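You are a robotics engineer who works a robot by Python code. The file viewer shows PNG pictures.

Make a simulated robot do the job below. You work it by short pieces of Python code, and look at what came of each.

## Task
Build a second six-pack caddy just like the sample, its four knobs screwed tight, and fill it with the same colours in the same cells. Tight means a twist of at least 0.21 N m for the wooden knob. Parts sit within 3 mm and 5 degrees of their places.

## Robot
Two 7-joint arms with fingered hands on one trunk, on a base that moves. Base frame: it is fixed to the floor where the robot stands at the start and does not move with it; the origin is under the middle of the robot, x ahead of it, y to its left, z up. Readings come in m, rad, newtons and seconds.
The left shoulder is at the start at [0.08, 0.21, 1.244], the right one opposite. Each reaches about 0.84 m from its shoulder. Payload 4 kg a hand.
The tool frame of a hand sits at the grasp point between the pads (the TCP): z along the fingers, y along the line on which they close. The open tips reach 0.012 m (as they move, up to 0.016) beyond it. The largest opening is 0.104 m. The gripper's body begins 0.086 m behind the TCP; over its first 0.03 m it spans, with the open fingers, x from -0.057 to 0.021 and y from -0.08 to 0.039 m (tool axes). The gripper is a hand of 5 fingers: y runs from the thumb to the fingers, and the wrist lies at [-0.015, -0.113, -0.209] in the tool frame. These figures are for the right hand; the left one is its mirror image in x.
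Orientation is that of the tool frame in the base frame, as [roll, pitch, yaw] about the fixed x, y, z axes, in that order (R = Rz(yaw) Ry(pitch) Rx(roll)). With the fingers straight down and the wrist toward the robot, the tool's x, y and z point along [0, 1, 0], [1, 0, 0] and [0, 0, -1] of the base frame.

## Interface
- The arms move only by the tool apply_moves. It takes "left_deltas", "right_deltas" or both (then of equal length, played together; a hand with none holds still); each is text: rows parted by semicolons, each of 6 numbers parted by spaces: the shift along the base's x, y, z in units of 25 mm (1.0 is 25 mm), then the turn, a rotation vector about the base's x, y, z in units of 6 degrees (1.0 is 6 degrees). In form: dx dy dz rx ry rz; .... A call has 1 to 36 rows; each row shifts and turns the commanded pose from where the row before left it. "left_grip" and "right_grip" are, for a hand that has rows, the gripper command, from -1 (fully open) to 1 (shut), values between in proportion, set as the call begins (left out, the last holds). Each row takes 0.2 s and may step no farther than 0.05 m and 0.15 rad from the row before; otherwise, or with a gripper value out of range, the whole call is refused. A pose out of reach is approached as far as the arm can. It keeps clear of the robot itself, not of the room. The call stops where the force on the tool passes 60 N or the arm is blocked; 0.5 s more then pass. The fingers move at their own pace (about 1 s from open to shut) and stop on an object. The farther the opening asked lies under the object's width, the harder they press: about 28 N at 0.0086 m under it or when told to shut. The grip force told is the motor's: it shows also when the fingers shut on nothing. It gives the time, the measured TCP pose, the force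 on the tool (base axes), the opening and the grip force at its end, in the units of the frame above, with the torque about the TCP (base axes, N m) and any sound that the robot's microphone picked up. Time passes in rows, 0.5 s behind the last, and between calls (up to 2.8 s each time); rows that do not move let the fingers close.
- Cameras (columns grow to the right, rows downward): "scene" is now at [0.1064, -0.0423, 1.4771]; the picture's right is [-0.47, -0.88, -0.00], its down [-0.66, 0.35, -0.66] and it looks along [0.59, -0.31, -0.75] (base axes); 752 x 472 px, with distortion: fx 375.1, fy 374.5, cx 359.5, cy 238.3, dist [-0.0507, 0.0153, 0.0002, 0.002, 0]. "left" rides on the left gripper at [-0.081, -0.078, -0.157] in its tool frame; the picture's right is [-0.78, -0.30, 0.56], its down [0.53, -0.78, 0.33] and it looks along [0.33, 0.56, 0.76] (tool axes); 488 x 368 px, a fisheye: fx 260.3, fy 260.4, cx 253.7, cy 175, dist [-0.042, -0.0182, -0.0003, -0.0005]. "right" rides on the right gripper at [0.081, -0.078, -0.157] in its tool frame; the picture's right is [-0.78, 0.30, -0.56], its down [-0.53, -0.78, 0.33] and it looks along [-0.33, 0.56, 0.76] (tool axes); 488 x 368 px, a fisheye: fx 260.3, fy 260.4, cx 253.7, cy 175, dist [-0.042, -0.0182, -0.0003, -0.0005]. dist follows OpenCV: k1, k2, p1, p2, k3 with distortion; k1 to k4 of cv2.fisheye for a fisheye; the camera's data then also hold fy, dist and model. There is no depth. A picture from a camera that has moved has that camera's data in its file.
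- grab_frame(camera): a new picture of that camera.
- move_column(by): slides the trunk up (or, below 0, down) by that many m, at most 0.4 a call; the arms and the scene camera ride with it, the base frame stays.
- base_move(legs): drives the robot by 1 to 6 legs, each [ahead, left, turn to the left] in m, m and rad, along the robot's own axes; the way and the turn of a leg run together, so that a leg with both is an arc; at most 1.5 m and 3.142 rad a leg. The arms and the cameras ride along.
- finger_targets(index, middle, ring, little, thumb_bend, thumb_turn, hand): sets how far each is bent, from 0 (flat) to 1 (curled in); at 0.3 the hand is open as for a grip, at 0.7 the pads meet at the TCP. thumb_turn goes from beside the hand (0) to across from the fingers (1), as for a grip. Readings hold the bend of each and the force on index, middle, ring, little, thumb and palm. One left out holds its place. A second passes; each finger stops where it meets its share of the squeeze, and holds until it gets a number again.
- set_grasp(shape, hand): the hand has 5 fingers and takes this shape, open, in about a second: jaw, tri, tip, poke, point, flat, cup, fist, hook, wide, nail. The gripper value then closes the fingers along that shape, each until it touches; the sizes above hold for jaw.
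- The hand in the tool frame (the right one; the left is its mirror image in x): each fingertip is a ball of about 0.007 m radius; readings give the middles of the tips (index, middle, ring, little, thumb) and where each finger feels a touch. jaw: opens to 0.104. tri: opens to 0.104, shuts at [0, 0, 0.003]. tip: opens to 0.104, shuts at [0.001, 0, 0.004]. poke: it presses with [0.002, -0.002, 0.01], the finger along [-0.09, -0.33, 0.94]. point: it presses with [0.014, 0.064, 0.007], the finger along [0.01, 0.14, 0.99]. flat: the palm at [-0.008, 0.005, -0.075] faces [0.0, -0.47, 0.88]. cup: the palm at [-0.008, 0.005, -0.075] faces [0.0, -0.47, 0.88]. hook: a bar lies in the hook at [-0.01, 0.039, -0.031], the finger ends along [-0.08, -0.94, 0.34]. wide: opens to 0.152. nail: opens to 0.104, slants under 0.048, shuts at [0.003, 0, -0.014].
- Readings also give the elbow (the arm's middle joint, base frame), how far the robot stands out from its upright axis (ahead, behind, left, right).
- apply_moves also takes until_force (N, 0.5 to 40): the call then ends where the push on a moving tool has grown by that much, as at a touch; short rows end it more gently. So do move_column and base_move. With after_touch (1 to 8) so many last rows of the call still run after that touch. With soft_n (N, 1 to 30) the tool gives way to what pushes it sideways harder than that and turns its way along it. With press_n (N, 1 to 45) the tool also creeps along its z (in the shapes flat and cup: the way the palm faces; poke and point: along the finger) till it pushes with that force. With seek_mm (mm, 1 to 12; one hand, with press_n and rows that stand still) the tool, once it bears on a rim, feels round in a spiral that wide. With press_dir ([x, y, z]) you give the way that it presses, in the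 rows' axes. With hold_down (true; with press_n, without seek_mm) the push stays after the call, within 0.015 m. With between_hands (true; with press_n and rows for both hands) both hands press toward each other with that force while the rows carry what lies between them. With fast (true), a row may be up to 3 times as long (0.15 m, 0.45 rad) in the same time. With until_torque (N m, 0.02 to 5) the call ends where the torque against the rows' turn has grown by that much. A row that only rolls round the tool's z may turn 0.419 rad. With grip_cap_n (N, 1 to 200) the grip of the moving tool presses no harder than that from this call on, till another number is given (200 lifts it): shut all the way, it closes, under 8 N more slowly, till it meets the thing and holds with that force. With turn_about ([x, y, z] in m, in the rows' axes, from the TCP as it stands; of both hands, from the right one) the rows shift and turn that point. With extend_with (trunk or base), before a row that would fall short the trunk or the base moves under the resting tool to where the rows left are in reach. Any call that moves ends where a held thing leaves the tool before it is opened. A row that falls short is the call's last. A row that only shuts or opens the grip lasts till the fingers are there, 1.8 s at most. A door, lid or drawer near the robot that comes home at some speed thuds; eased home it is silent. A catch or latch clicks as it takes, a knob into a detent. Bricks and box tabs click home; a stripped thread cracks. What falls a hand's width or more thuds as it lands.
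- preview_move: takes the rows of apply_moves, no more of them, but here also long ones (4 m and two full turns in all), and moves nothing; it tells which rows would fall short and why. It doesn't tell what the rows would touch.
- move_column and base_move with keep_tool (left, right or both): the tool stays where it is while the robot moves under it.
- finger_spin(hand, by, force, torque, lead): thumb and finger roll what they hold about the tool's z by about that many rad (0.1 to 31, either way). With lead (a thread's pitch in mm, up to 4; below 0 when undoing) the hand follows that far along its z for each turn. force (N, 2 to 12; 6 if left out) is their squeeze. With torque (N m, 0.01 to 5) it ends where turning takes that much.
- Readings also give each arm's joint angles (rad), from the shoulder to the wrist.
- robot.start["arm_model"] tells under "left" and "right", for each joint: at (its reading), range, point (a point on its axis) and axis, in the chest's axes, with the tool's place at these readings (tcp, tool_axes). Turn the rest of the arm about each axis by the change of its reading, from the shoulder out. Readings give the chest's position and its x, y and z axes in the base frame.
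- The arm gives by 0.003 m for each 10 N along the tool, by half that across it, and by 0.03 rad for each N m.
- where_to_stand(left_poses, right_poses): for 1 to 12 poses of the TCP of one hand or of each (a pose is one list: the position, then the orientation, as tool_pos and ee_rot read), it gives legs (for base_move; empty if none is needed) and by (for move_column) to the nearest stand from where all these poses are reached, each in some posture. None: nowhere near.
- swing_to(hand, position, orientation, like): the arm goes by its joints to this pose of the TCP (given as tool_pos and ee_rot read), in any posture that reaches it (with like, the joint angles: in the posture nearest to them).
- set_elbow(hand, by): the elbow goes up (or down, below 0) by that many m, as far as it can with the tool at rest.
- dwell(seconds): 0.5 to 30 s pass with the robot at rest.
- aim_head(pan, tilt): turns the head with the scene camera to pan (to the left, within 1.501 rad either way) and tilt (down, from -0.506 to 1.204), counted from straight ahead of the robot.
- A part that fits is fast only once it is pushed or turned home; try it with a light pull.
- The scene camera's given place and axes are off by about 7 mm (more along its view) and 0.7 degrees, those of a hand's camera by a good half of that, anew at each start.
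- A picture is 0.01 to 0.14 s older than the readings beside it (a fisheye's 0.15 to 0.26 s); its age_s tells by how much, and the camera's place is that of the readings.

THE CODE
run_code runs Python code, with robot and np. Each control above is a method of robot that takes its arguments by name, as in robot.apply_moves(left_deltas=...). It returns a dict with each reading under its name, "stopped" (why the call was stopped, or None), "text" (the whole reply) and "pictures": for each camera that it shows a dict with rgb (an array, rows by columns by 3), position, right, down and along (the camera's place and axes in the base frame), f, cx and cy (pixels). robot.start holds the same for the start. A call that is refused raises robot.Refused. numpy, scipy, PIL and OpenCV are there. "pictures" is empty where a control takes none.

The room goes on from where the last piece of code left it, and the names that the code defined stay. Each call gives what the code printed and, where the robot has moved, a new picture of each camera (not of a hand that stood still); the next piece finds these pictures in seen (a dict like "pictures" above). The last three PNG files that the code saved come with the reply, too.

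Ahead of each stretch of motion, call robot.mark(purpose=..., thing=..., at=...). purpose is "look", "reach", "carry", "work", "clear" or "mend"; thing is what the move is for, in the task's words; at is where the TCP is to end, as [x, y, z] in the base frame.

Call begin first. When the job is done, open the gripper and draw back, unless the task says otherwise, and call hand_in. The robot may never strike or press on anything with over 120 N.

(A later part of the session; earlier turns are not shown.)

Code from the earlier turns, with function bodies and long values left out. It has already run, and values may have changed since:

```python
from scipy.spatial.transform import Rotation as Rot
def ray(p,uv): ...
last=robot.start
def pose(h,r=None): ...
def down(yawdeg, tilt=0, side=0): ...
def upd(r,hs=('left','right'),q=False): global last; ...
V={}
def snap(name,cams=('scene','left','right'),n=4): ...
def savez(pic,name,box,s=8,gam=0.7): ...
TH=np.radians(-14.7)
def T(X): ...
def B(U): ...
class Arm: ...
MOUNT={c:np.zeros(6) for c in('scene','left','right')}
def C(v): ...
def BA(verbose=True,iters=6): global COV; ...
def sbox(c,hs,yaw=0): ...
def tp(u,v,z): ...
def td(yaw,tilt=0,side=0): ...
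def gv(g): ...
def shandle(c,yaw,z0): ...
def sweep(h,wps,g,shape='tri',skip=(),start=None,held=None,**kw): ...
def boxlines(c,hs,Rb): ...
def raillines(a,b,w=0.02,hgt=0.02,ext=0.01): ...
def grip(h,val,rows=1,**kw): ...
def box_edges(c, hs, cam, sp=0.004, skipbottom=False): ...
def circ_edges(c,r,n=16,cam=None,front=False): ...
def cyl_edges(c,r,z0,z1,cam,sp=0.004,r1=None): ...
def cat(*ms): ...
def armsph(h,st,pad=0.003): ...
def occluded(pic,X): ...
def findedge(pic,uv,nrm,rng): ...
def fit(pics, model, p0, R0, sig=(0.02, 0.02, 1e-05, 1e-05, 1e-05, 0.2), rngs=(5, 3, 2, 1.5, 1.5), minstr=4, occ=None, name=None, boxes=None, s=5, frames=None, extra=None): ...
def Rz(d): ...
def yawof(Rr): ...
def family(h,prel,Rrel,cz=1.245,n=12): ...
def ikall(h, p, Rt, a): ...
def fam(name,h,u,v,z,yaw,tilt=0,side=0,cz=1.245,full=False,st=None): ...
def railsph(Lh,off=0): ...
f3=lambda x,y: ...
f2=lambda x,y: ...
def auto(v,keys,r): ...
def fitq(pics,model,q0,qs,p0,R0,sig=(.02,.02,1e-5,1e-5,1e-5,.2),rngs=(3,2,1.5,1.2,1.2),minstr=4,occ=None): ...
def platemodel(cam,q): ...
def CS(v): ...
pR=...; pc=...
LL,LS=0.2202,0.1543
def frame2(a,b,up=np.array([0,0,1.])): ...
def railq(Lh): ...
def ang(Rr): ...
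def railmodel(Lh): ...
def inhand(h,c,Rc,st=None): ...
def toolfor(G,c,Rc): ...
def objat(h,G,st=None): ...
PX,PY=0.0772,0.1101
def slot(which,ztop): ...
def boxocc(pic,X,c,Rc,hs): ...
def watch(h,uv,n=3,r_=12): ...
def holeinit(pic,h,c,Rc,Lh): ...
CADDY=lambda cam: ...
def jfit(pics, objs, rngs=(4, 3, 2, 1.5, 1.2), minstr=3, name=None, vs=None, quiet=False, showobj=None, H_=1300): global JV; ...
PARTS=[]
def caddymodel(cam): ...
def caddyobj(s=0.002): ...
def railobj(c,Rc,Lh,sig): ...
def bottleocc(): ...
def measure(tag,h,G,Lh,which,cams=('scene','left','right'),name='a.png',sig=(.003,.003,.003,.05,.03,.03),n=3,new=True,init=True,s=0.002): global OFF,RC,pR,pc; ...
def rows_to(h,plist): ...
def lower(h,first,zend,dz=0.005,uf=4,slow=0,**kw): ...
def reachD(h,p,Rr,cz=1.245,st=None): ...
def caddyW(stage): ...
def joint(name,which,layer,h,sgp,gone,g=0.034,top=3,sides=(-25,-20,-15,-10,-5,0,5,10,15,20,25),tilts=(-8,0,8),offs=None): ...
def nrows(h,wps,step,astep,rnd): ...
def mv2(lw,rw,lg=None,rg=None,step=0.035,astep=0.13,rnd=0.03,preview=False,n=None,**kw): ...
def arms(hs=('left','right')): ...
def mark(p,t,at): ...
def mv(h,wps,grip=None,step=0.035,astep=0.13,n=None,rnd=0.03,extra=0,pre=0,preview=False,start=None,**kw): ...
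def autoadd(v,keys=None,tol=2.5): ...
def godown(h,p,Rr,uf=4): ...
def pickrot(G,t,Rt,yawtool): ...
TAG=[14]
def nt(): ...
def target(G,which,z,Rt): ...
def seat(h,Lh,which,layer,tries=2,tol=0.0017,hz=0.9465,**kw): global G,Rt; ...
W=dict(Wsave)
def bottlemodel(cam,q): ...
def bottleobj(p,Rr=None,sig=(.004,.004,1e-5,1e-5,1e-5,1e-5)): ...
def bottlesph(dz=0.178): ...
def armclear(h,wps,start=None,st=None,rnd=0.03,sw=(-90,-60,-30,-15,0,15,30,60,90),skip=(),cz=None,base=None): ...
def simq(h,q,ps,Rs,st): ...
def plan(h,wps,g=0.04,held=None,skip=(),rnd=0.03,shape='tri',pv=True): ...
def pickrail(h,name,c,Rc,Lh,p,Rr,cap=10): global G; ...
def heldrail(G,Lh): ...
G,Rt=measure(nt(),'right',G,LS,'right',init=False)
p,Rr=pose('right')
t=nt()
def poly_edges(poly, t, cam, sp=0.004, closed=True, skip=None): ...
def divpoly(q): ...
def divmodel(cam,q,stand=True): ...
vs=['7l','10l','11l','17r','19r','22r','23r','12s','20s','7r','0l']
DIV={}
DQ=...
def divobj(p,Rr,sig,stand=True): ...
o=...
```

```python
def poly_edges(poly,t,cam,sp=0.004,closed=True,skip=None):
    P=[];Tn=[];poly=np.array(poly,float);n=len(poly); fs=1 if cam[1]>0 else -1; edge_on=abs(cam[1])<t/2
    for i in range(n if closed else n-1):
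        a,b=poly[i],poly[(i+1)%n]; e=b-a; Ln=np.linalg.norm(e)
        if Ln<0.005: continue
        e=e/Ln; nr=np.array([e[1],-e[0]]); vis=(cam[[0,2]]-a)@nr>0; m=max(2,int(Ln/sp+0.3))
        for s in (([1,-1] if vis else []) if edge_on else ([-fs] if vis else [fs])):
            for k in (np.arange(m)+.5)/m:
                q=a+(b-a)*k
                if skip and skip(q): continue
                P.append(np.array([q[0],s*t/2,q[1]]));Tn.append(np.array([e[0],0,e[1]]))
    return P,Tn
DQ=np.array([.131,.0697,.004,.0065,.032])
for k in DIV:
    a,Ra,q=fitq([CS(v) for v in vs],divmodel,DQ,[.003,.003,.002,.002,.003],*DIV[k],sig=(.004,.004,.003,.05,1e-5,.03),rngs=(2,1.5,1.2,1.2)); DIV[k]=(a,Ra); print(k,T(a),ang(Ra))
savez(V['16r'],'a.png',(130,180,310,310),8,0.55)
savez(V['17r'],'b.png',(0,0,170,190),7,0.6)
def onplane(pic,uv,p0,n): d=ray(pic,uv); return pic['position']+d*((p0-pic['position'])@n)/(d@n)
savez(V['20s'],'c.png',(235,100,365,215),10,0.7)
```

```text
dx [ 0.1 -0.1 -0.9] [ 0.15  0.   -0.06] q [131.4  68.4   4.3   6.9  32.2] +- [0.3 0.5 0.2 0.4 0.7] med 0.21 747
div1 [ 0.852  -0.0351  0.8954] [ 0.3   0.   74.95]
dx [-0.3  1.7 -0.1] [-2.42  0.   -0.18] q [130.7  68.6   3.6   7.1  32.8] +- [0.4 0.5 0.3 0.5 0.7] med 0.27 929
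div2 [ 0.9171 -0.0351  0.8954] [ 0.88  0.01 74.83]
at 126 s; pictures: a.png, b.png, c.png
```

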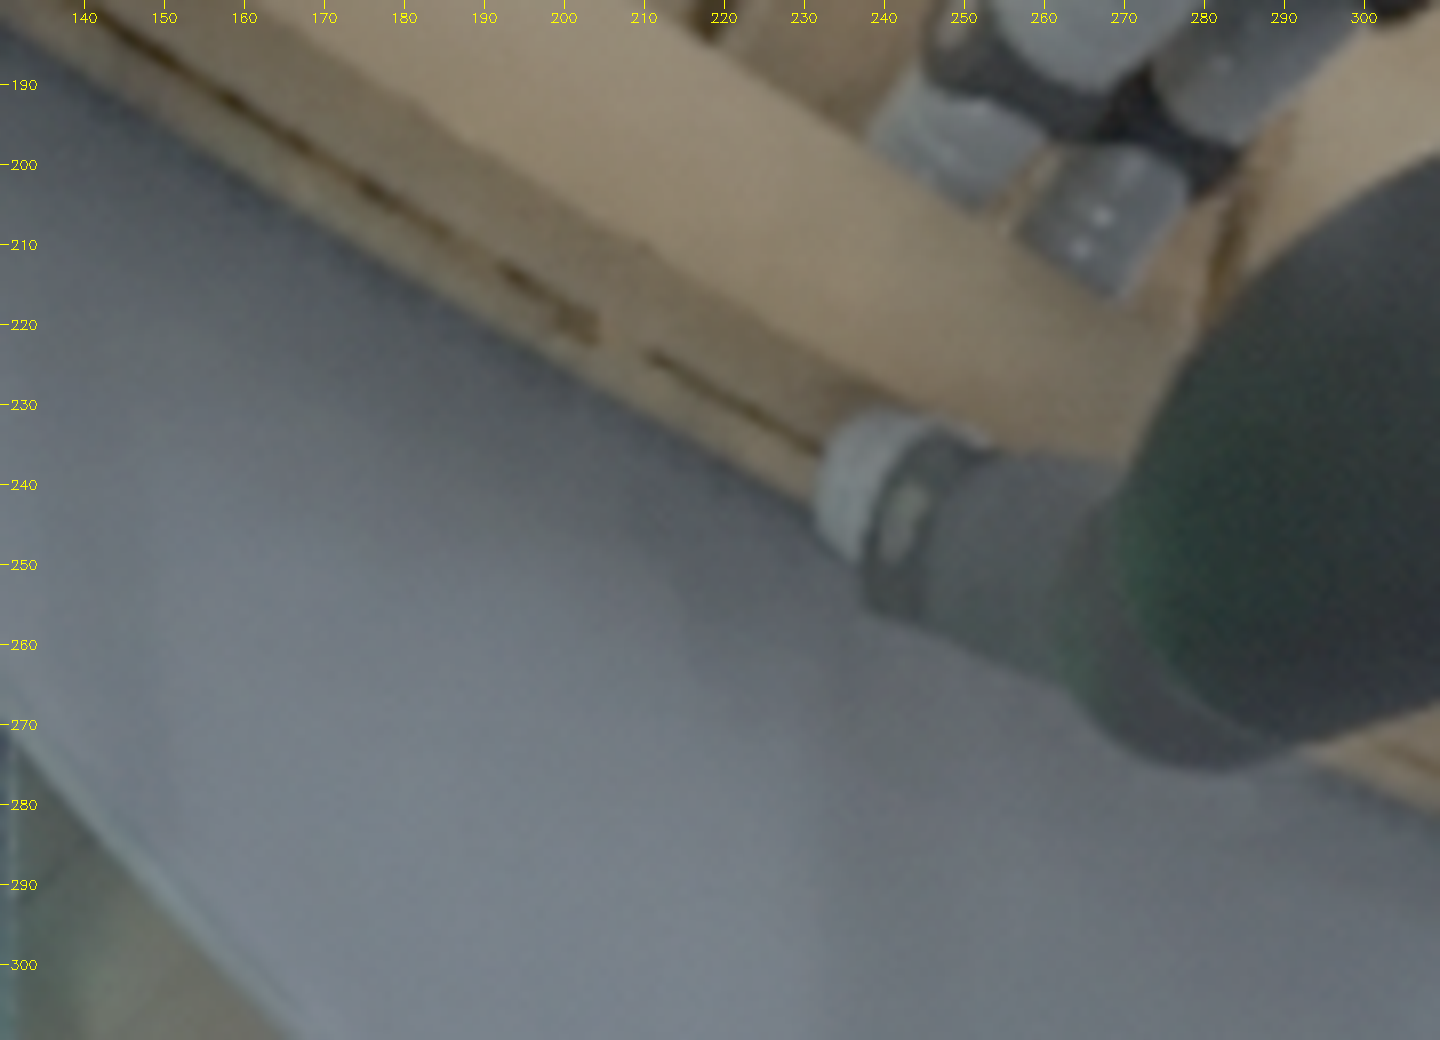

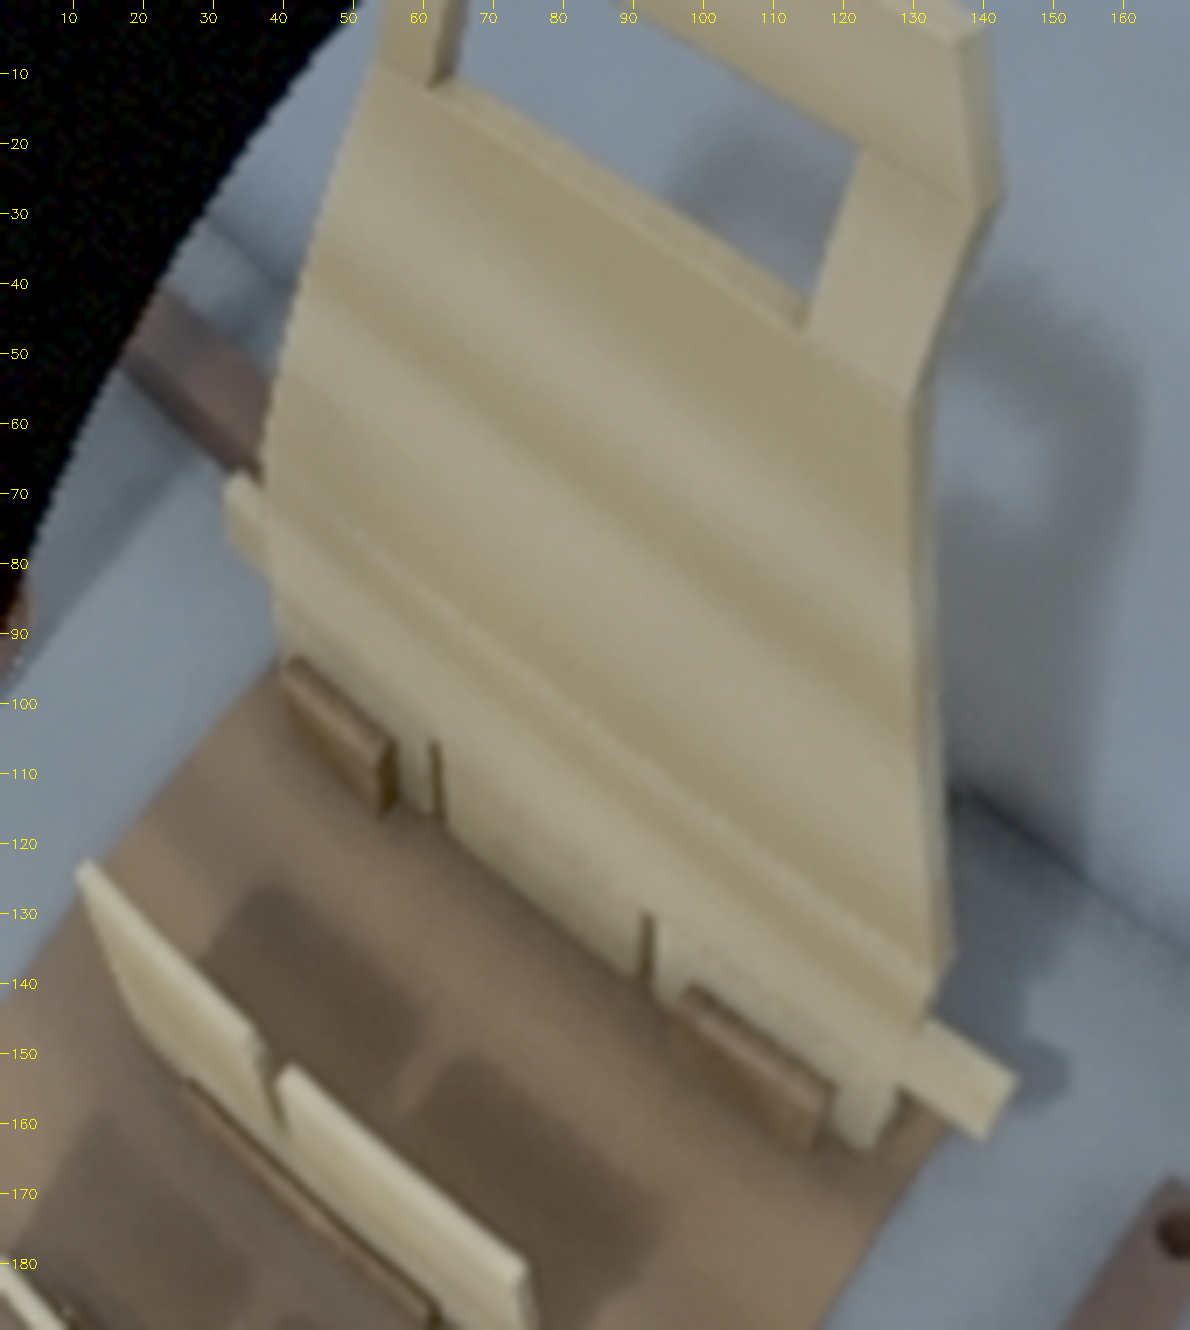

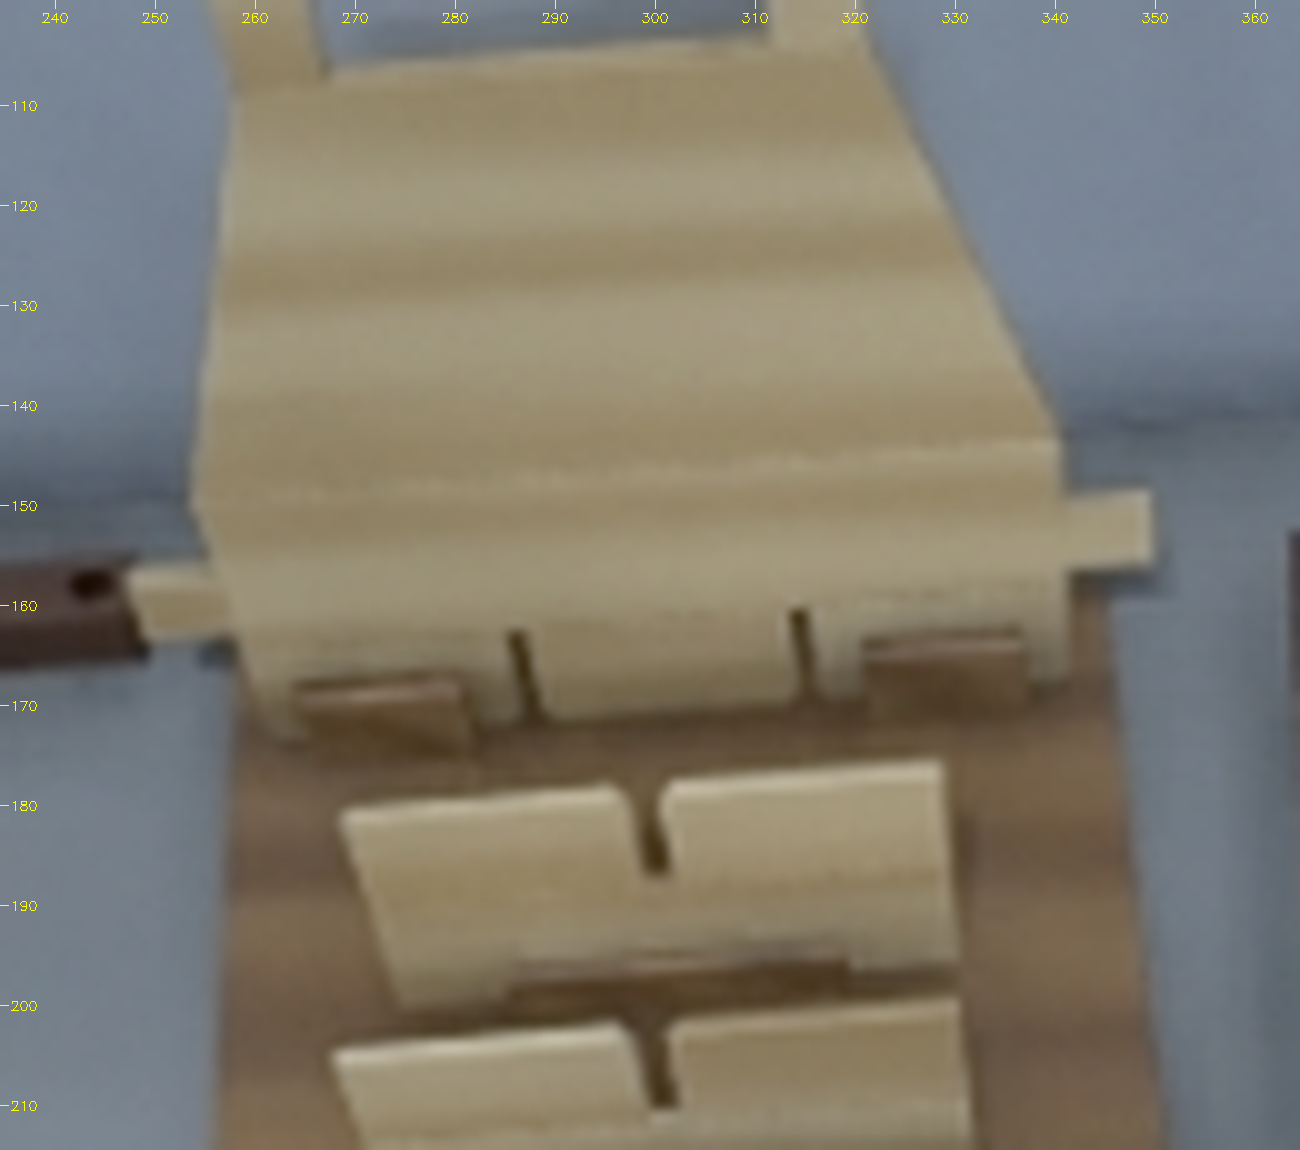

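```python
DQ=np.array([.1312,.0688,.004,.007,.0322])
p,Rr=pose('right'); mark('clear','short dark rail',p+[0,0,0.10])
def divgrasp(k):
    a,Ra=DIV[k]; Rg=down(yawof(Ra)-90); return a+Rg.apply([-0.019,0,0.011]),Rg
pg,Rg=divgrasp('div1')
w1=[(p+[0,0,0.075],Rr),(tp(0.70,-0.225,0.975),td(-55))]
wps=[(tp(0.80,-0.10,0.98),td(-15)),(pg+[0,0,0.07],Rg),(pg+[0,0,0.036],Rg)]
if plan('right',w1+wps,0.036):
    mv('right',w1,grip=gv(0.036),pre=1)
    mark('reach','cross divider',pg)
    mv('right',wps,grip=gv(0.028)); arms(('right',))
    t=nt(); snap(t,('scene','right'),3)
    o=jfit([C(t+'s'),C(t+'r')],[divobj(*DIV[k],(.002,.002,.001,.01,1e-5,.02)) for k in DIV],name='a.png')
    for k,x in zip(DIV,o): print(k,T(x[0]),ang(x[1]))
    DIV['div1']=o[0]
```

```text
hand clear [(15, 'tD', 0), (24, 'div1', 41), (34, 'bO2', 0), (39, 'div2', 41)] of 42
arm clear [(115, 'bW2'), (148, 'tA'), (153, 'tD')] end q [-1.42  1.26  1.95  1.4  -1.17 -0.52 -0.19] elbow [ 0.47 -0.02  1.25]
15 every row is in reach
t 128.6 stopped: None
  right pos [ 0.6216 -0.3944  0.9759] rot [-3.138  0.004  0.353] F [0.6, -1.2, -0.5] T [-0.01, 0.04, 0.01] gap 0.0349 gf 0.0 ff [0.0, 0.0, 0.0, 0.0, 0.0, 0.0]
t 131.1 stopped: None
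  right pos [ 0.8094 -0.2695  0.9198] rot [-3.138 -0.006  1.305] F [0.6, -1.3, -0.1] T [0.03, 0.0, 0.02] gap 0.0294 gf 0.2 ff [0.0, 0.0, 0.0, 0.0, 0.0, 0.1]
   right q [-1.44, 1.22, 1.908, 1.41, -1.145, -0.562, -0.157] elbow [ 0.459 -0.026  1.231] tcp [ 0.851 -0.055  0.92 ] chest 1.3299
 obj 0 dx [ 1.  -0.3  0.4 -0.1 -0.  -0.2] sd [0.8 0.9 0.8 0.3 0.  0.3] [('r', 61, 0.09)]
 obj 1 dx [ 0.4 -0.   0.5 -0.1 -0.  -0.1] sd [0.9 1.  0.8 0.5 0.  0.5] [('r', 56, 0.15)]
div1 [ 0.8523 -0.0341  0.8957] [ 0.24  0.   74.73]
div2 [ 0.9172 -0.0347  0.8959] [ 0.81  0.02 74.78]
at 131 s; pictures: scene, right, a.png
```

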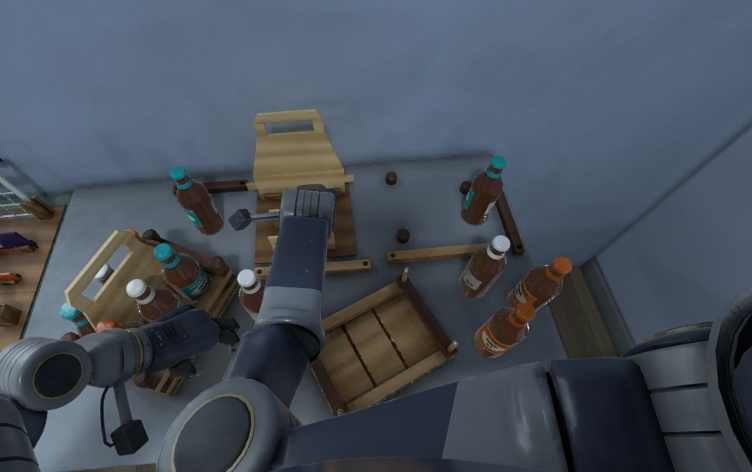

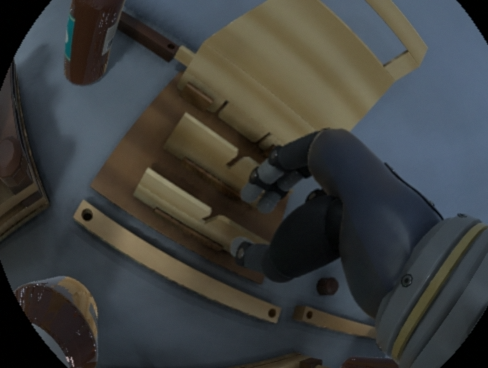

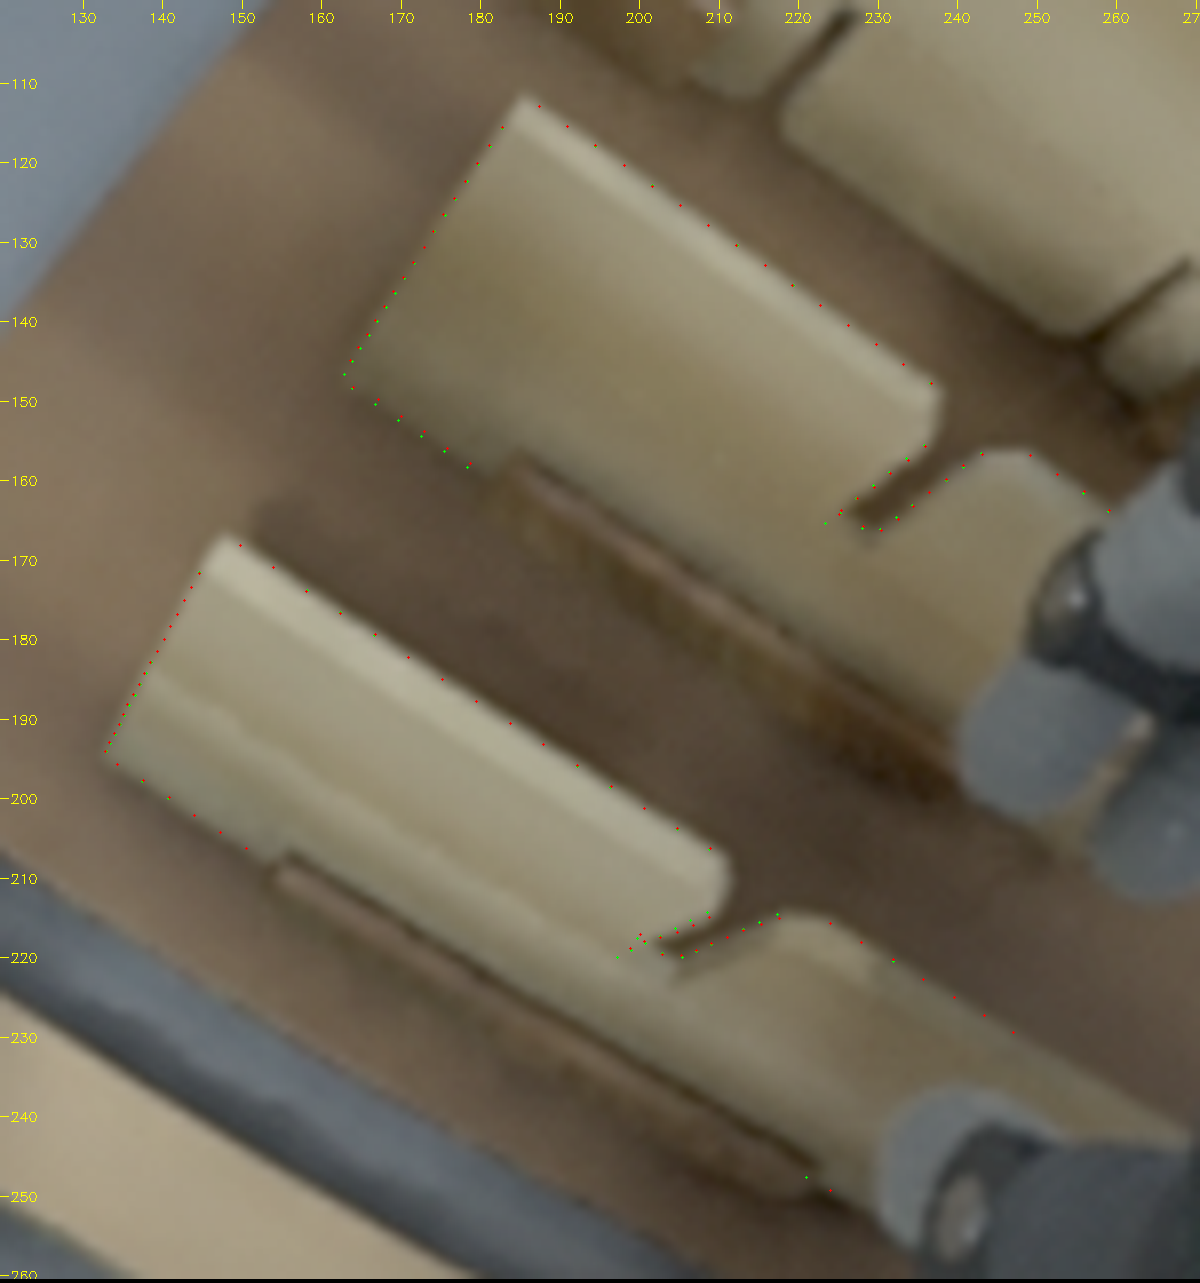

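```python
def pickdiv(h,k):
    global G
    pg,Rg=divgrasp(k)
    if not godown(h,pg,Rg,3): return False
    grip(h,1.0,rows=2,grip_cap_n=8); print(last[h+'_touch'],last[h+'_fingertips'])
    t=nt(); snap(t,('scene',h),3)
    a,Ra=jfit([C(t+'s'),C(t+h[0])],[divobj(*DIV[k],(.002,.003,.001,.03,.005,.02))],name='a.png')[0]
    G=inhand(h,a,Ra); print(T(a),ang(Ra),G[0],ang(G[1])); W.pop(k); return True
def helddiv(G): return np.array([np.r_[G[0]+G[1].apply([x,0,z]),0.003] for x in np.linspace(-0.063,0.063,9) for z in np.linspace(-0.066,-0.003,5)])
def groove(s,zbot): 
    c=pc+pR.apply([0,s*0.034,0]); c[2]=zbot+DQ[1]; return c,pR
def caddyboxes():
    c=T(pc); a=np.radians(yawof(pR))-TH; M=Rot.from_euler('z',a)
    for i,(b,h_) in enumerate(PARTS): W['cp%d'%i]=sbox(c+M.apply(b),h_,a)
    W.update(caddyW(0))
caddyboxes()
if pickdiv('right','div1'):
    p,Rr=pose('right'); end=pickrot(G,*groove(1,0.858),113)
    wps=[(p+[0,0,0.06],Rr),(tp(0.82,-0.075,1.005),td(15)),(np.r_[end[0][:2],1.005]+B([0.02,0,0]),end[1]),(np.r_[end[0][:2],0.97],end[1]),end]
    ok=plan('right',wps,0.01,helddiv(G))
```

```text
t 133.1 stopped: None
  right pos [ 0.8121 -0.2677  0.8841] rot [ 3.135 -0.003  1.308] F [-0.1, 0.3, 0.1] T [-0.01, 0.0, -0.02] gap 0.0294 gf 0.1 ff [0.0, 0.0, 0.1, 0.0, 0.1, 0.0]
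t 135.9 stopped: None
  right pos [ 0.8128 -0.2683  0.8851] rot [3.136 0.006 1.306] F [0.3, 0.4, 0.5] T [-0.04, -0.07, 0.03] gap 0.0001 gf 8.0 ff [3.5, 4.5, 0.0, 0.0, 7.8, 0.1]
[[0.0091, -0.0007, 0.0046], [-0.0077, -0.0002, 0.0042], None, None, [-0.0005, -0.0039, 0.003]] [[0.0089, 0.0044, 0.0041], [-0.0075, 0.0046, 0.0038], [-0.0252, -0.006, -0.0653], [-0.0367, -0.0064, -0.0708], [-0.0004, -0.0087, 0.0032]]
 obj 0 dx [-0.8  1.6  0.5 -0.7 -0.   0.3] sd [0.9 1.  0.9 0.4 0.3 0.3] [('r', 60, 0.09)]
[ 0.8507 -0.0349  0.8962] [-0.46 -0.   75.04] [ 0.0183 -0.0037 -0.0112] [179.86   0.35  -0.21]
hand clear [(29, 'div2', 0), (42, 'bW2', 0), (46, 'LR2', 0), (54, 'tB', 66)] of 67
held clear [(8, 'cp0', 66), (8, 'cp1', 66), (34, 'LR2', 1), (34, 'bW2', 23)]
arm clear [(87, 'bW2'), (149, 'tB'), (151, 'bW1')] end q [-1.45  1.07  2.05  1.82 -0.59 -1.84 -2.56] elbow [ 0.45 -0.04  1.19]
23 every row is in reach
at 136 s; pictures: scene, right, a.png
```

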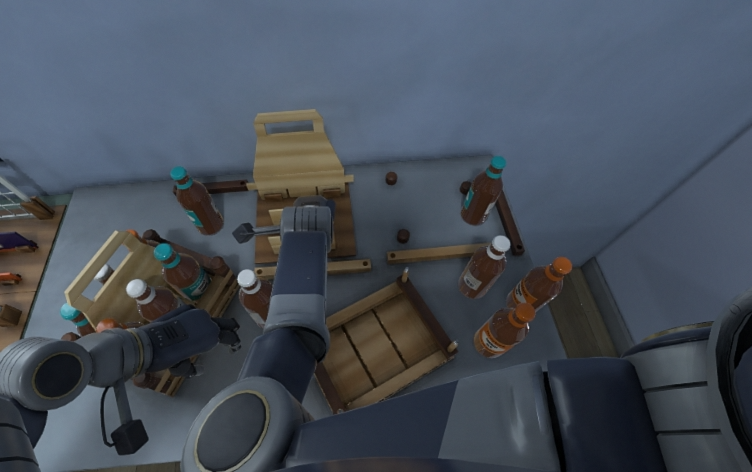

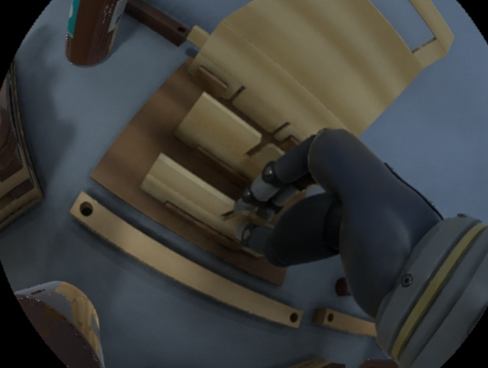

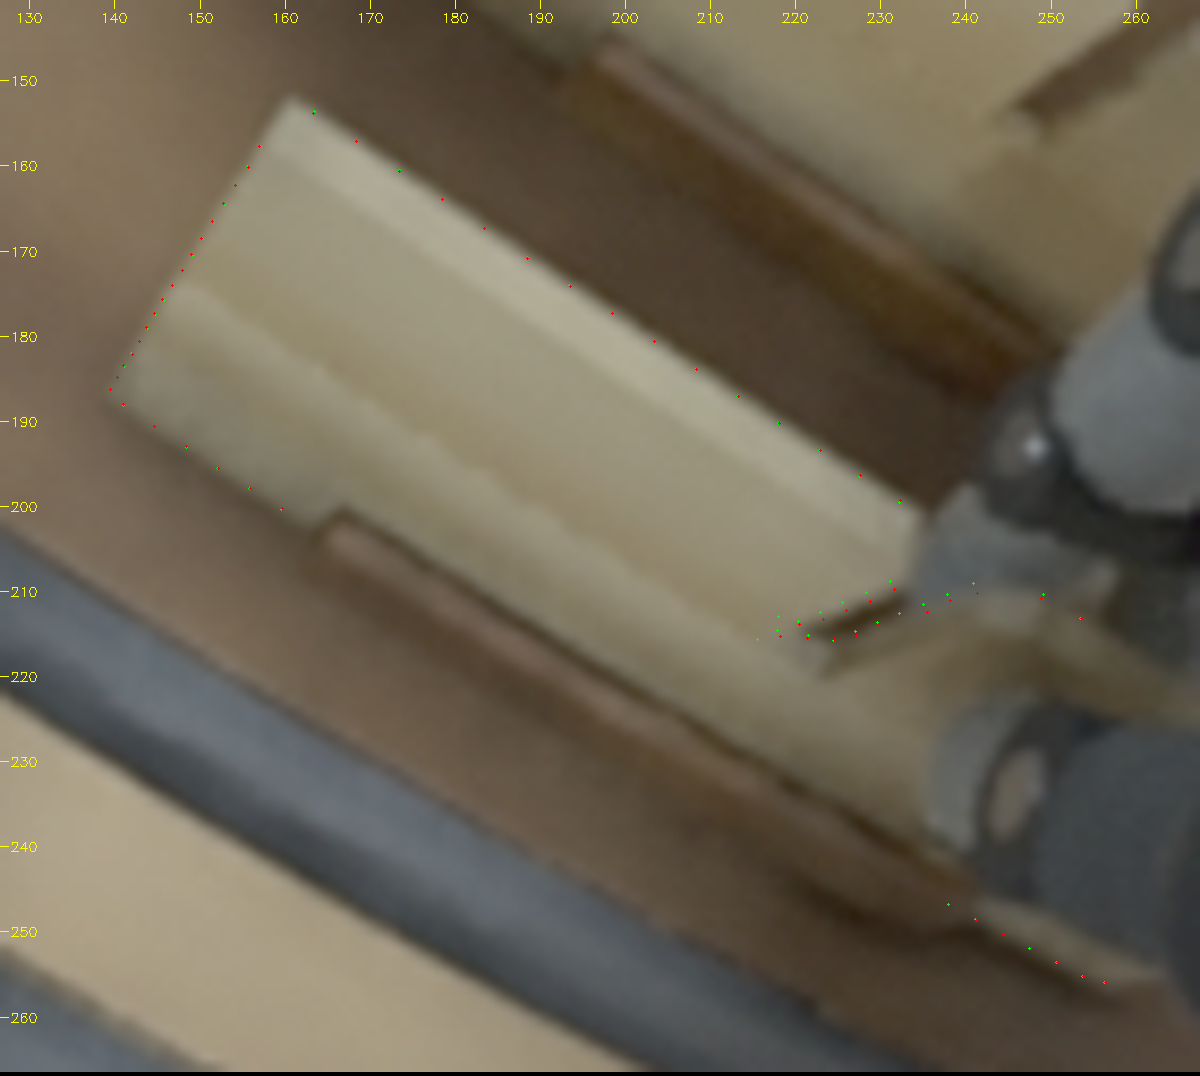

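```python
def measdiv(s,cams=('scene','left','right'),new=True,h='right',sig=(.002,.003,.002,.05,.02,.03),rngs=(4,3,2,1.5,1.2)):
    global G,pc,pR,RC,DOFF
    t=nt() if new else str(TAG[0])
    if new: snap(t,cams,3)
    o=jfit([C(t+c[0]) for c in cams],[divobj(*objat(h,G),sig,False),caddyobj()]+bottleocc(),name='a.png',showobj=[0],rngs=rngs,H_=1600); (a,Ra),(pc,pR)=o[:2]
    G=inhand(h,a,Ra); RC=(a,Ra); DOFF=[]
    for e in(1,-1):
        b=pR.inv().apply(a+Ra.apply([e*DQ[0]/2,0,-DQ[1]])-pc); DOFF.append(b); print(' bottom corner along %.1f across %.1f above plate %.1f'%((b[0]-np.sign(b[0])*DQ[0]/2)*1e3,(b[1]-s*0.034)*1e3,b[2]*1e3))
    print(' pose',ang(pR.inv()*Ra),'plate',pc,round(yawof(pR),2))
end=pickrot(G,*groove(1,0.858),-67)
wps=[(p+[0,0,0.06],Rr),(tp(0.82,-0.075,1.005),td(-10)),(np.r_[end[0][:2],1.005]+B([0.02,0,0]),end[1]),(np.r_[end[0][:2],0.97],end[1]),end]
if plan('right',wps,0.01,helddiv(G)):
    mark('carry','cross divider',pickrot(G,*groove(1,0.826),-67)[0])
    mv('right',wps,step=0.028); arms(('right',)); measdiv(1)
```

```text
hand clear [(29, 'div2', 0), (42, 'bW2', 0), (46, 'LR2', 0), (64, 'cp1', 48)] of 49
held clear [(8, 'cp0', 48), (8, 'cp1', 48), (34, 'LR2', 1), (63, 'cp2', 48)]
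arm clear [(87, 'bW2'), (149, 'tB'), (166, 'tA')] end q [-1.85  1.58  2.44  1.75 -2.38 -0.73  1.97] elbow [ 0.35 -0.02  1.35]
17 right hand would fall short: row 12, 13, 14, 15 (row 12: joint 1, 6 at its end (1 is at the shoulder); short by 0.025 m and 0.122 rad; another posture of the arm reaches the last pose; with extend_with the robot looks for a place from which the rows are in reach)
at 136 s; pictures: scene
```

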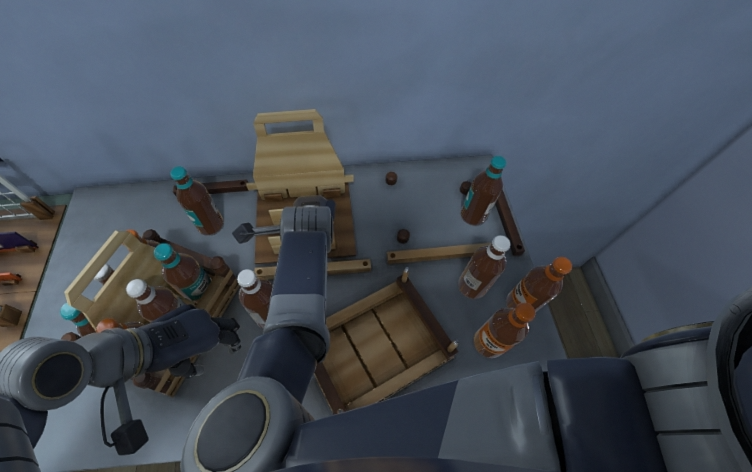

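```python
end=pickrot(G,*groove(1,0.858),113)
mark('carry','cross divider',pickrot(G,*groove(1,0.826),113)[0])
upd(robot.set_elbow(hand='right',by=-0.18),('right',)); arms(('right',))
p,Rr=pose('right')
wps=[(p+[0,0,0.06],Rr),(tp(0.82,-0.075,1.005),td(15)),(np.r_[end[0][:2],1.005]+B([0.02,0,0]),end[1]),(np.r_[end[0][:2],0.97],end[1]),end]
if plan('right',wps,0.01,helddiv(G)):
    mv('right',wps,step=0.028); arms(('right',)); measdiv(1)
```

```text
t 138.1 stopped: None
  right pos [ 0.8109 -0.2678  0.8852] rot [3.14  0.002 1.306] F [1.1, 0.5, 0.3] T [0.0, -0.02, 0.02] gap 0.0001 gf 8.1 ff [3.4, 4.3, 0.0, 0.0, 7.3, 0.1]
   right q [-1.117, 0.417, 0.621, 1.312, -0.585, -1.098, 0.59] elbow [ 0.476 -0.212  1.047] tcp [ 0.852 -0.053  0.885] chest 1.3305
hand clear [(30, 'div2', 0), (42, 'bW2', 0), (45, 'LR2', 0), (54, 'tB', 66)] of 67
held clear [(8, 'cp0', 66), (8, 'cp1', 66), (32, 'LR2', 0), (34, 'bW2', 23)]
arm clear [(88, 'bW2'), (92, 'bO2'), (116, 'tD')] end q [-0.78  0.    0.42  1.82  0.66 -1.79 -1.46] elbow [ 0.42 -0.31  1.03]
23 every row is in reach
t 143.6 stopped: None
  right pos [ 0.5815 -0.2753  0.9146] rot [-3.14   0.004 -3.006] F [0.3, 0.2, 0.1] T [-0.01, 0.0, 0.01] gap 0.0001 gf 8.2 ff [3.3, 3.9, 0.0, 0.0, 7.2, 0.0]
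   right q [-0.148, 0.003, -0.209, 1.82, 0.663, -1.792, -1.45] elbow [ 0.422 -0.317  1.031] tcp [ 0.632 -0.119  0.915] chest 1.3307
 obj 0 dx [-0.9 -2.7  1.9  1.9  0.  -3.7] sd [0.6 0.6 0.3 0.3 0.3 0.3] [('s', 59, 0.29), ('l', 87, 0.19), ('r', 74, 0.13)]
 obj 1 dx [-1.1  1.2 -0.  -0.  -0.  -0.1] sd [0.6 0.6 0.  0.  0.  0.1] [('s', 427, 0.29), ('l', 382, 0.3), ('r', 458, 0.25)]
 bottom corner along 1.0 across 2.2 above plate 28.3
 bottom corner along 0.7 across -6.5 above plate 28.2
 pose [  1.85  -0.05 176.2 ] plate [ 0.568  -0.3125  0.8306] 8.06
at 144 s; pictures: scene, right, a.png
```

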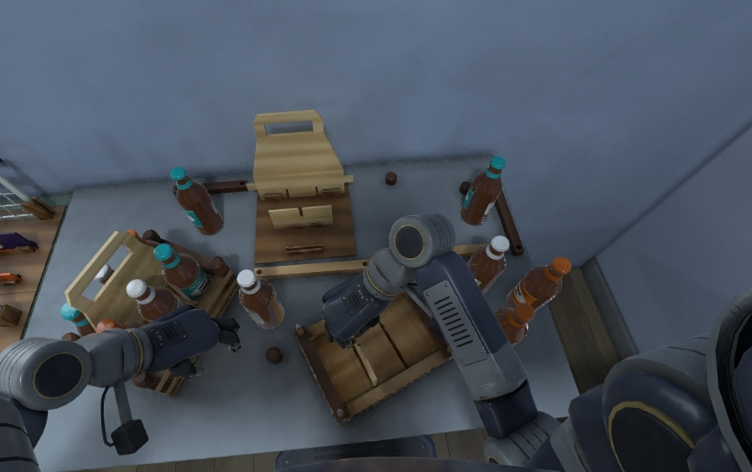

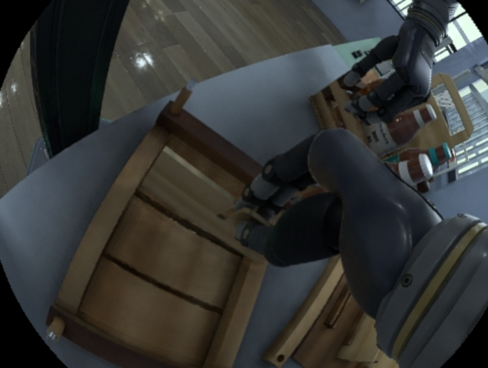

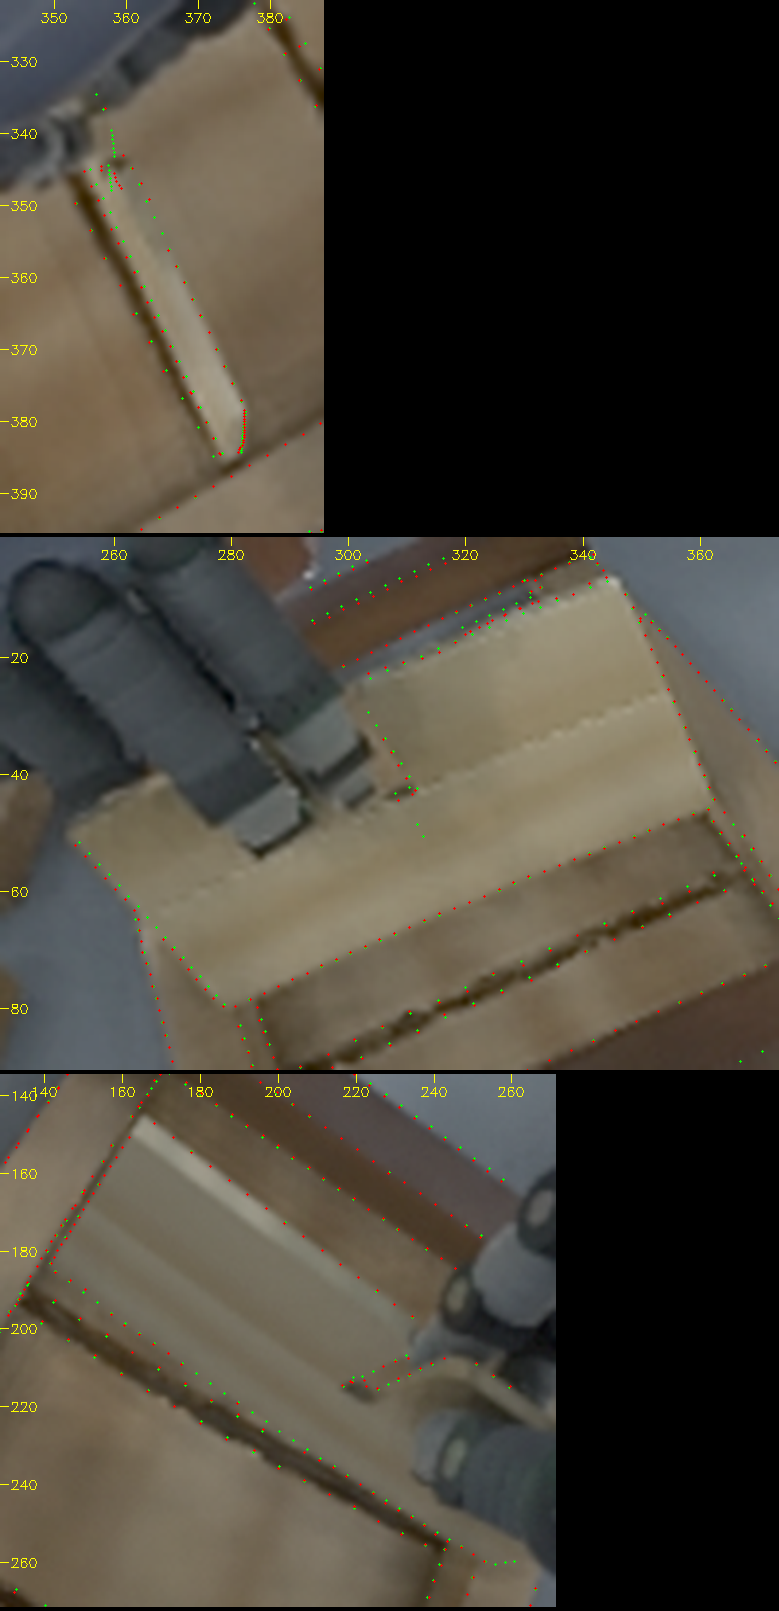

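```python
mv('right',[pickrot(G,*groove(1,0.854),113)],n=2)
measdiv(1)
```

```text
t 144.2 stopped: None
  right pos [ 0.5816 -0.2726  0.9098] rot [ 3.108  0.004 -2.94 ] F [0.6, 0.7, -0.3] T [0.01, 0.0, -0.01] gap 0.0001 gf 7.9 ff [3.3, 4.3, 0.0, 0.0, 7.6, 0.1]
 obj 0 dx [ 0.6  0.5 -0.8 -0.6  0.5 -0.7] sd [0.6 0.6 0.3 0.4 0.3 0.3] [('s', 63, 0.34), ('l', 85, 0.13), ('r', 57, 0.25)]
 obj 1 dx [ 0.7  0.3  0.   0.  -0.   0.3] sd [0.6 0.6 0.  0.  0.  0.1] [('s', 419, 0.33), ('l', 380, 0.33), ('r', 432, 0.28)]
 bottom corner along 1.0 across 2.4 above plate 22.2
 bottom corner along 1.0 across -0.0 above plate 23.0
 pose [ -0.74   0.35 178.96] plate [ 0.5686 -0.312   0.8306] 8.4
at 144 s; pictures: scene, right, a.png
```

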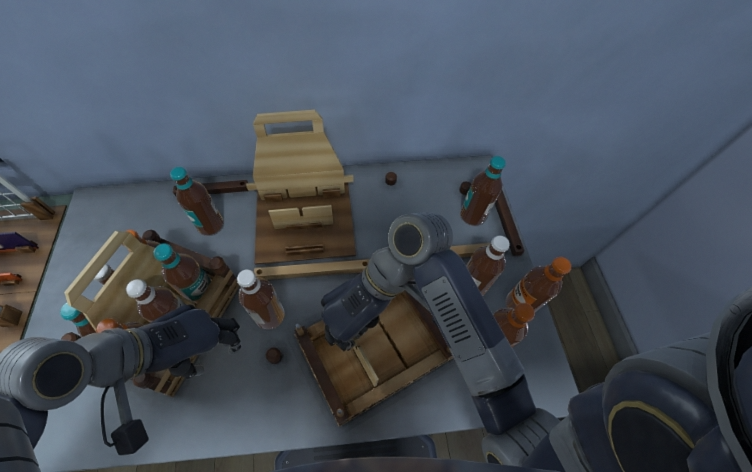

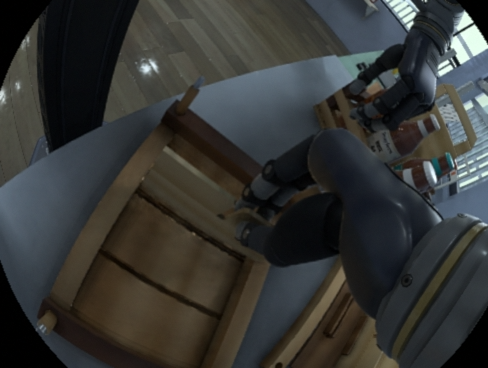

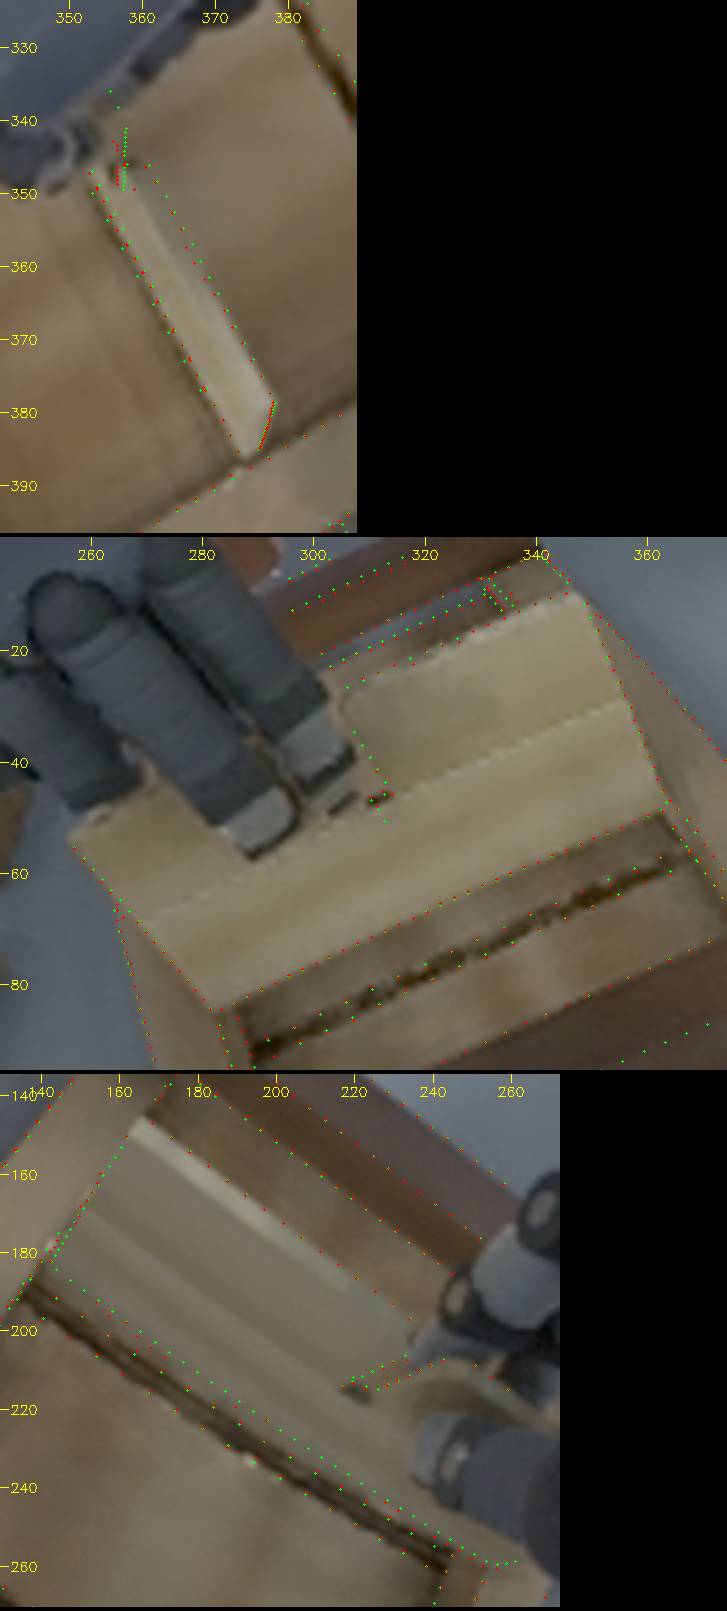

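```python
f=pickrot(G,*groove(1,0.8525),113)
lower('right',f,f[0][2]-(0.8525-0.833),uf=2.5,slow=2)
measdiv(1)
```

```text
t 145.8 stopped: None
  right pos [ 0.5788 -0.2736  0.8903] rot [ 3.12  -0.007 -2.918] F [0.8, -0.8, 0.0] T [-0.01, 0.01, -0.02] gap 0.0001 gf 7.7 ff [3.3, 4.6, 0.0, 0.0, 7.8, 0.1]
 obj 0 dx [-1.2 -1.6 -1.2  0.2  0.6  0. ] sd [0.6 0.6 0.3 0.3 0.3 0.3] [('s', 61, 0.14), ('l', 79, 0.17), ('r', 75, 0.21)]
 obj 1 dx [-0.3 -0.3  0.  -0.  -0.  -0.3] sd [0.6 0.6 0.  0.  0.  0.1] [('s', 399, 0.29), ('l', 342, 0.29), ('r', 377, 0.36)]
 bottom corner along -0.5 across 0.5 above plate 1.8
 bottom corner along -0.5 across 1.7 above plate 2.6
 pose [   0.16    0.38 -179.47] plate [ 0.5684 -0.3123  0.8306] 8.09
at 146 s; pictures: scene, right, a.png
```

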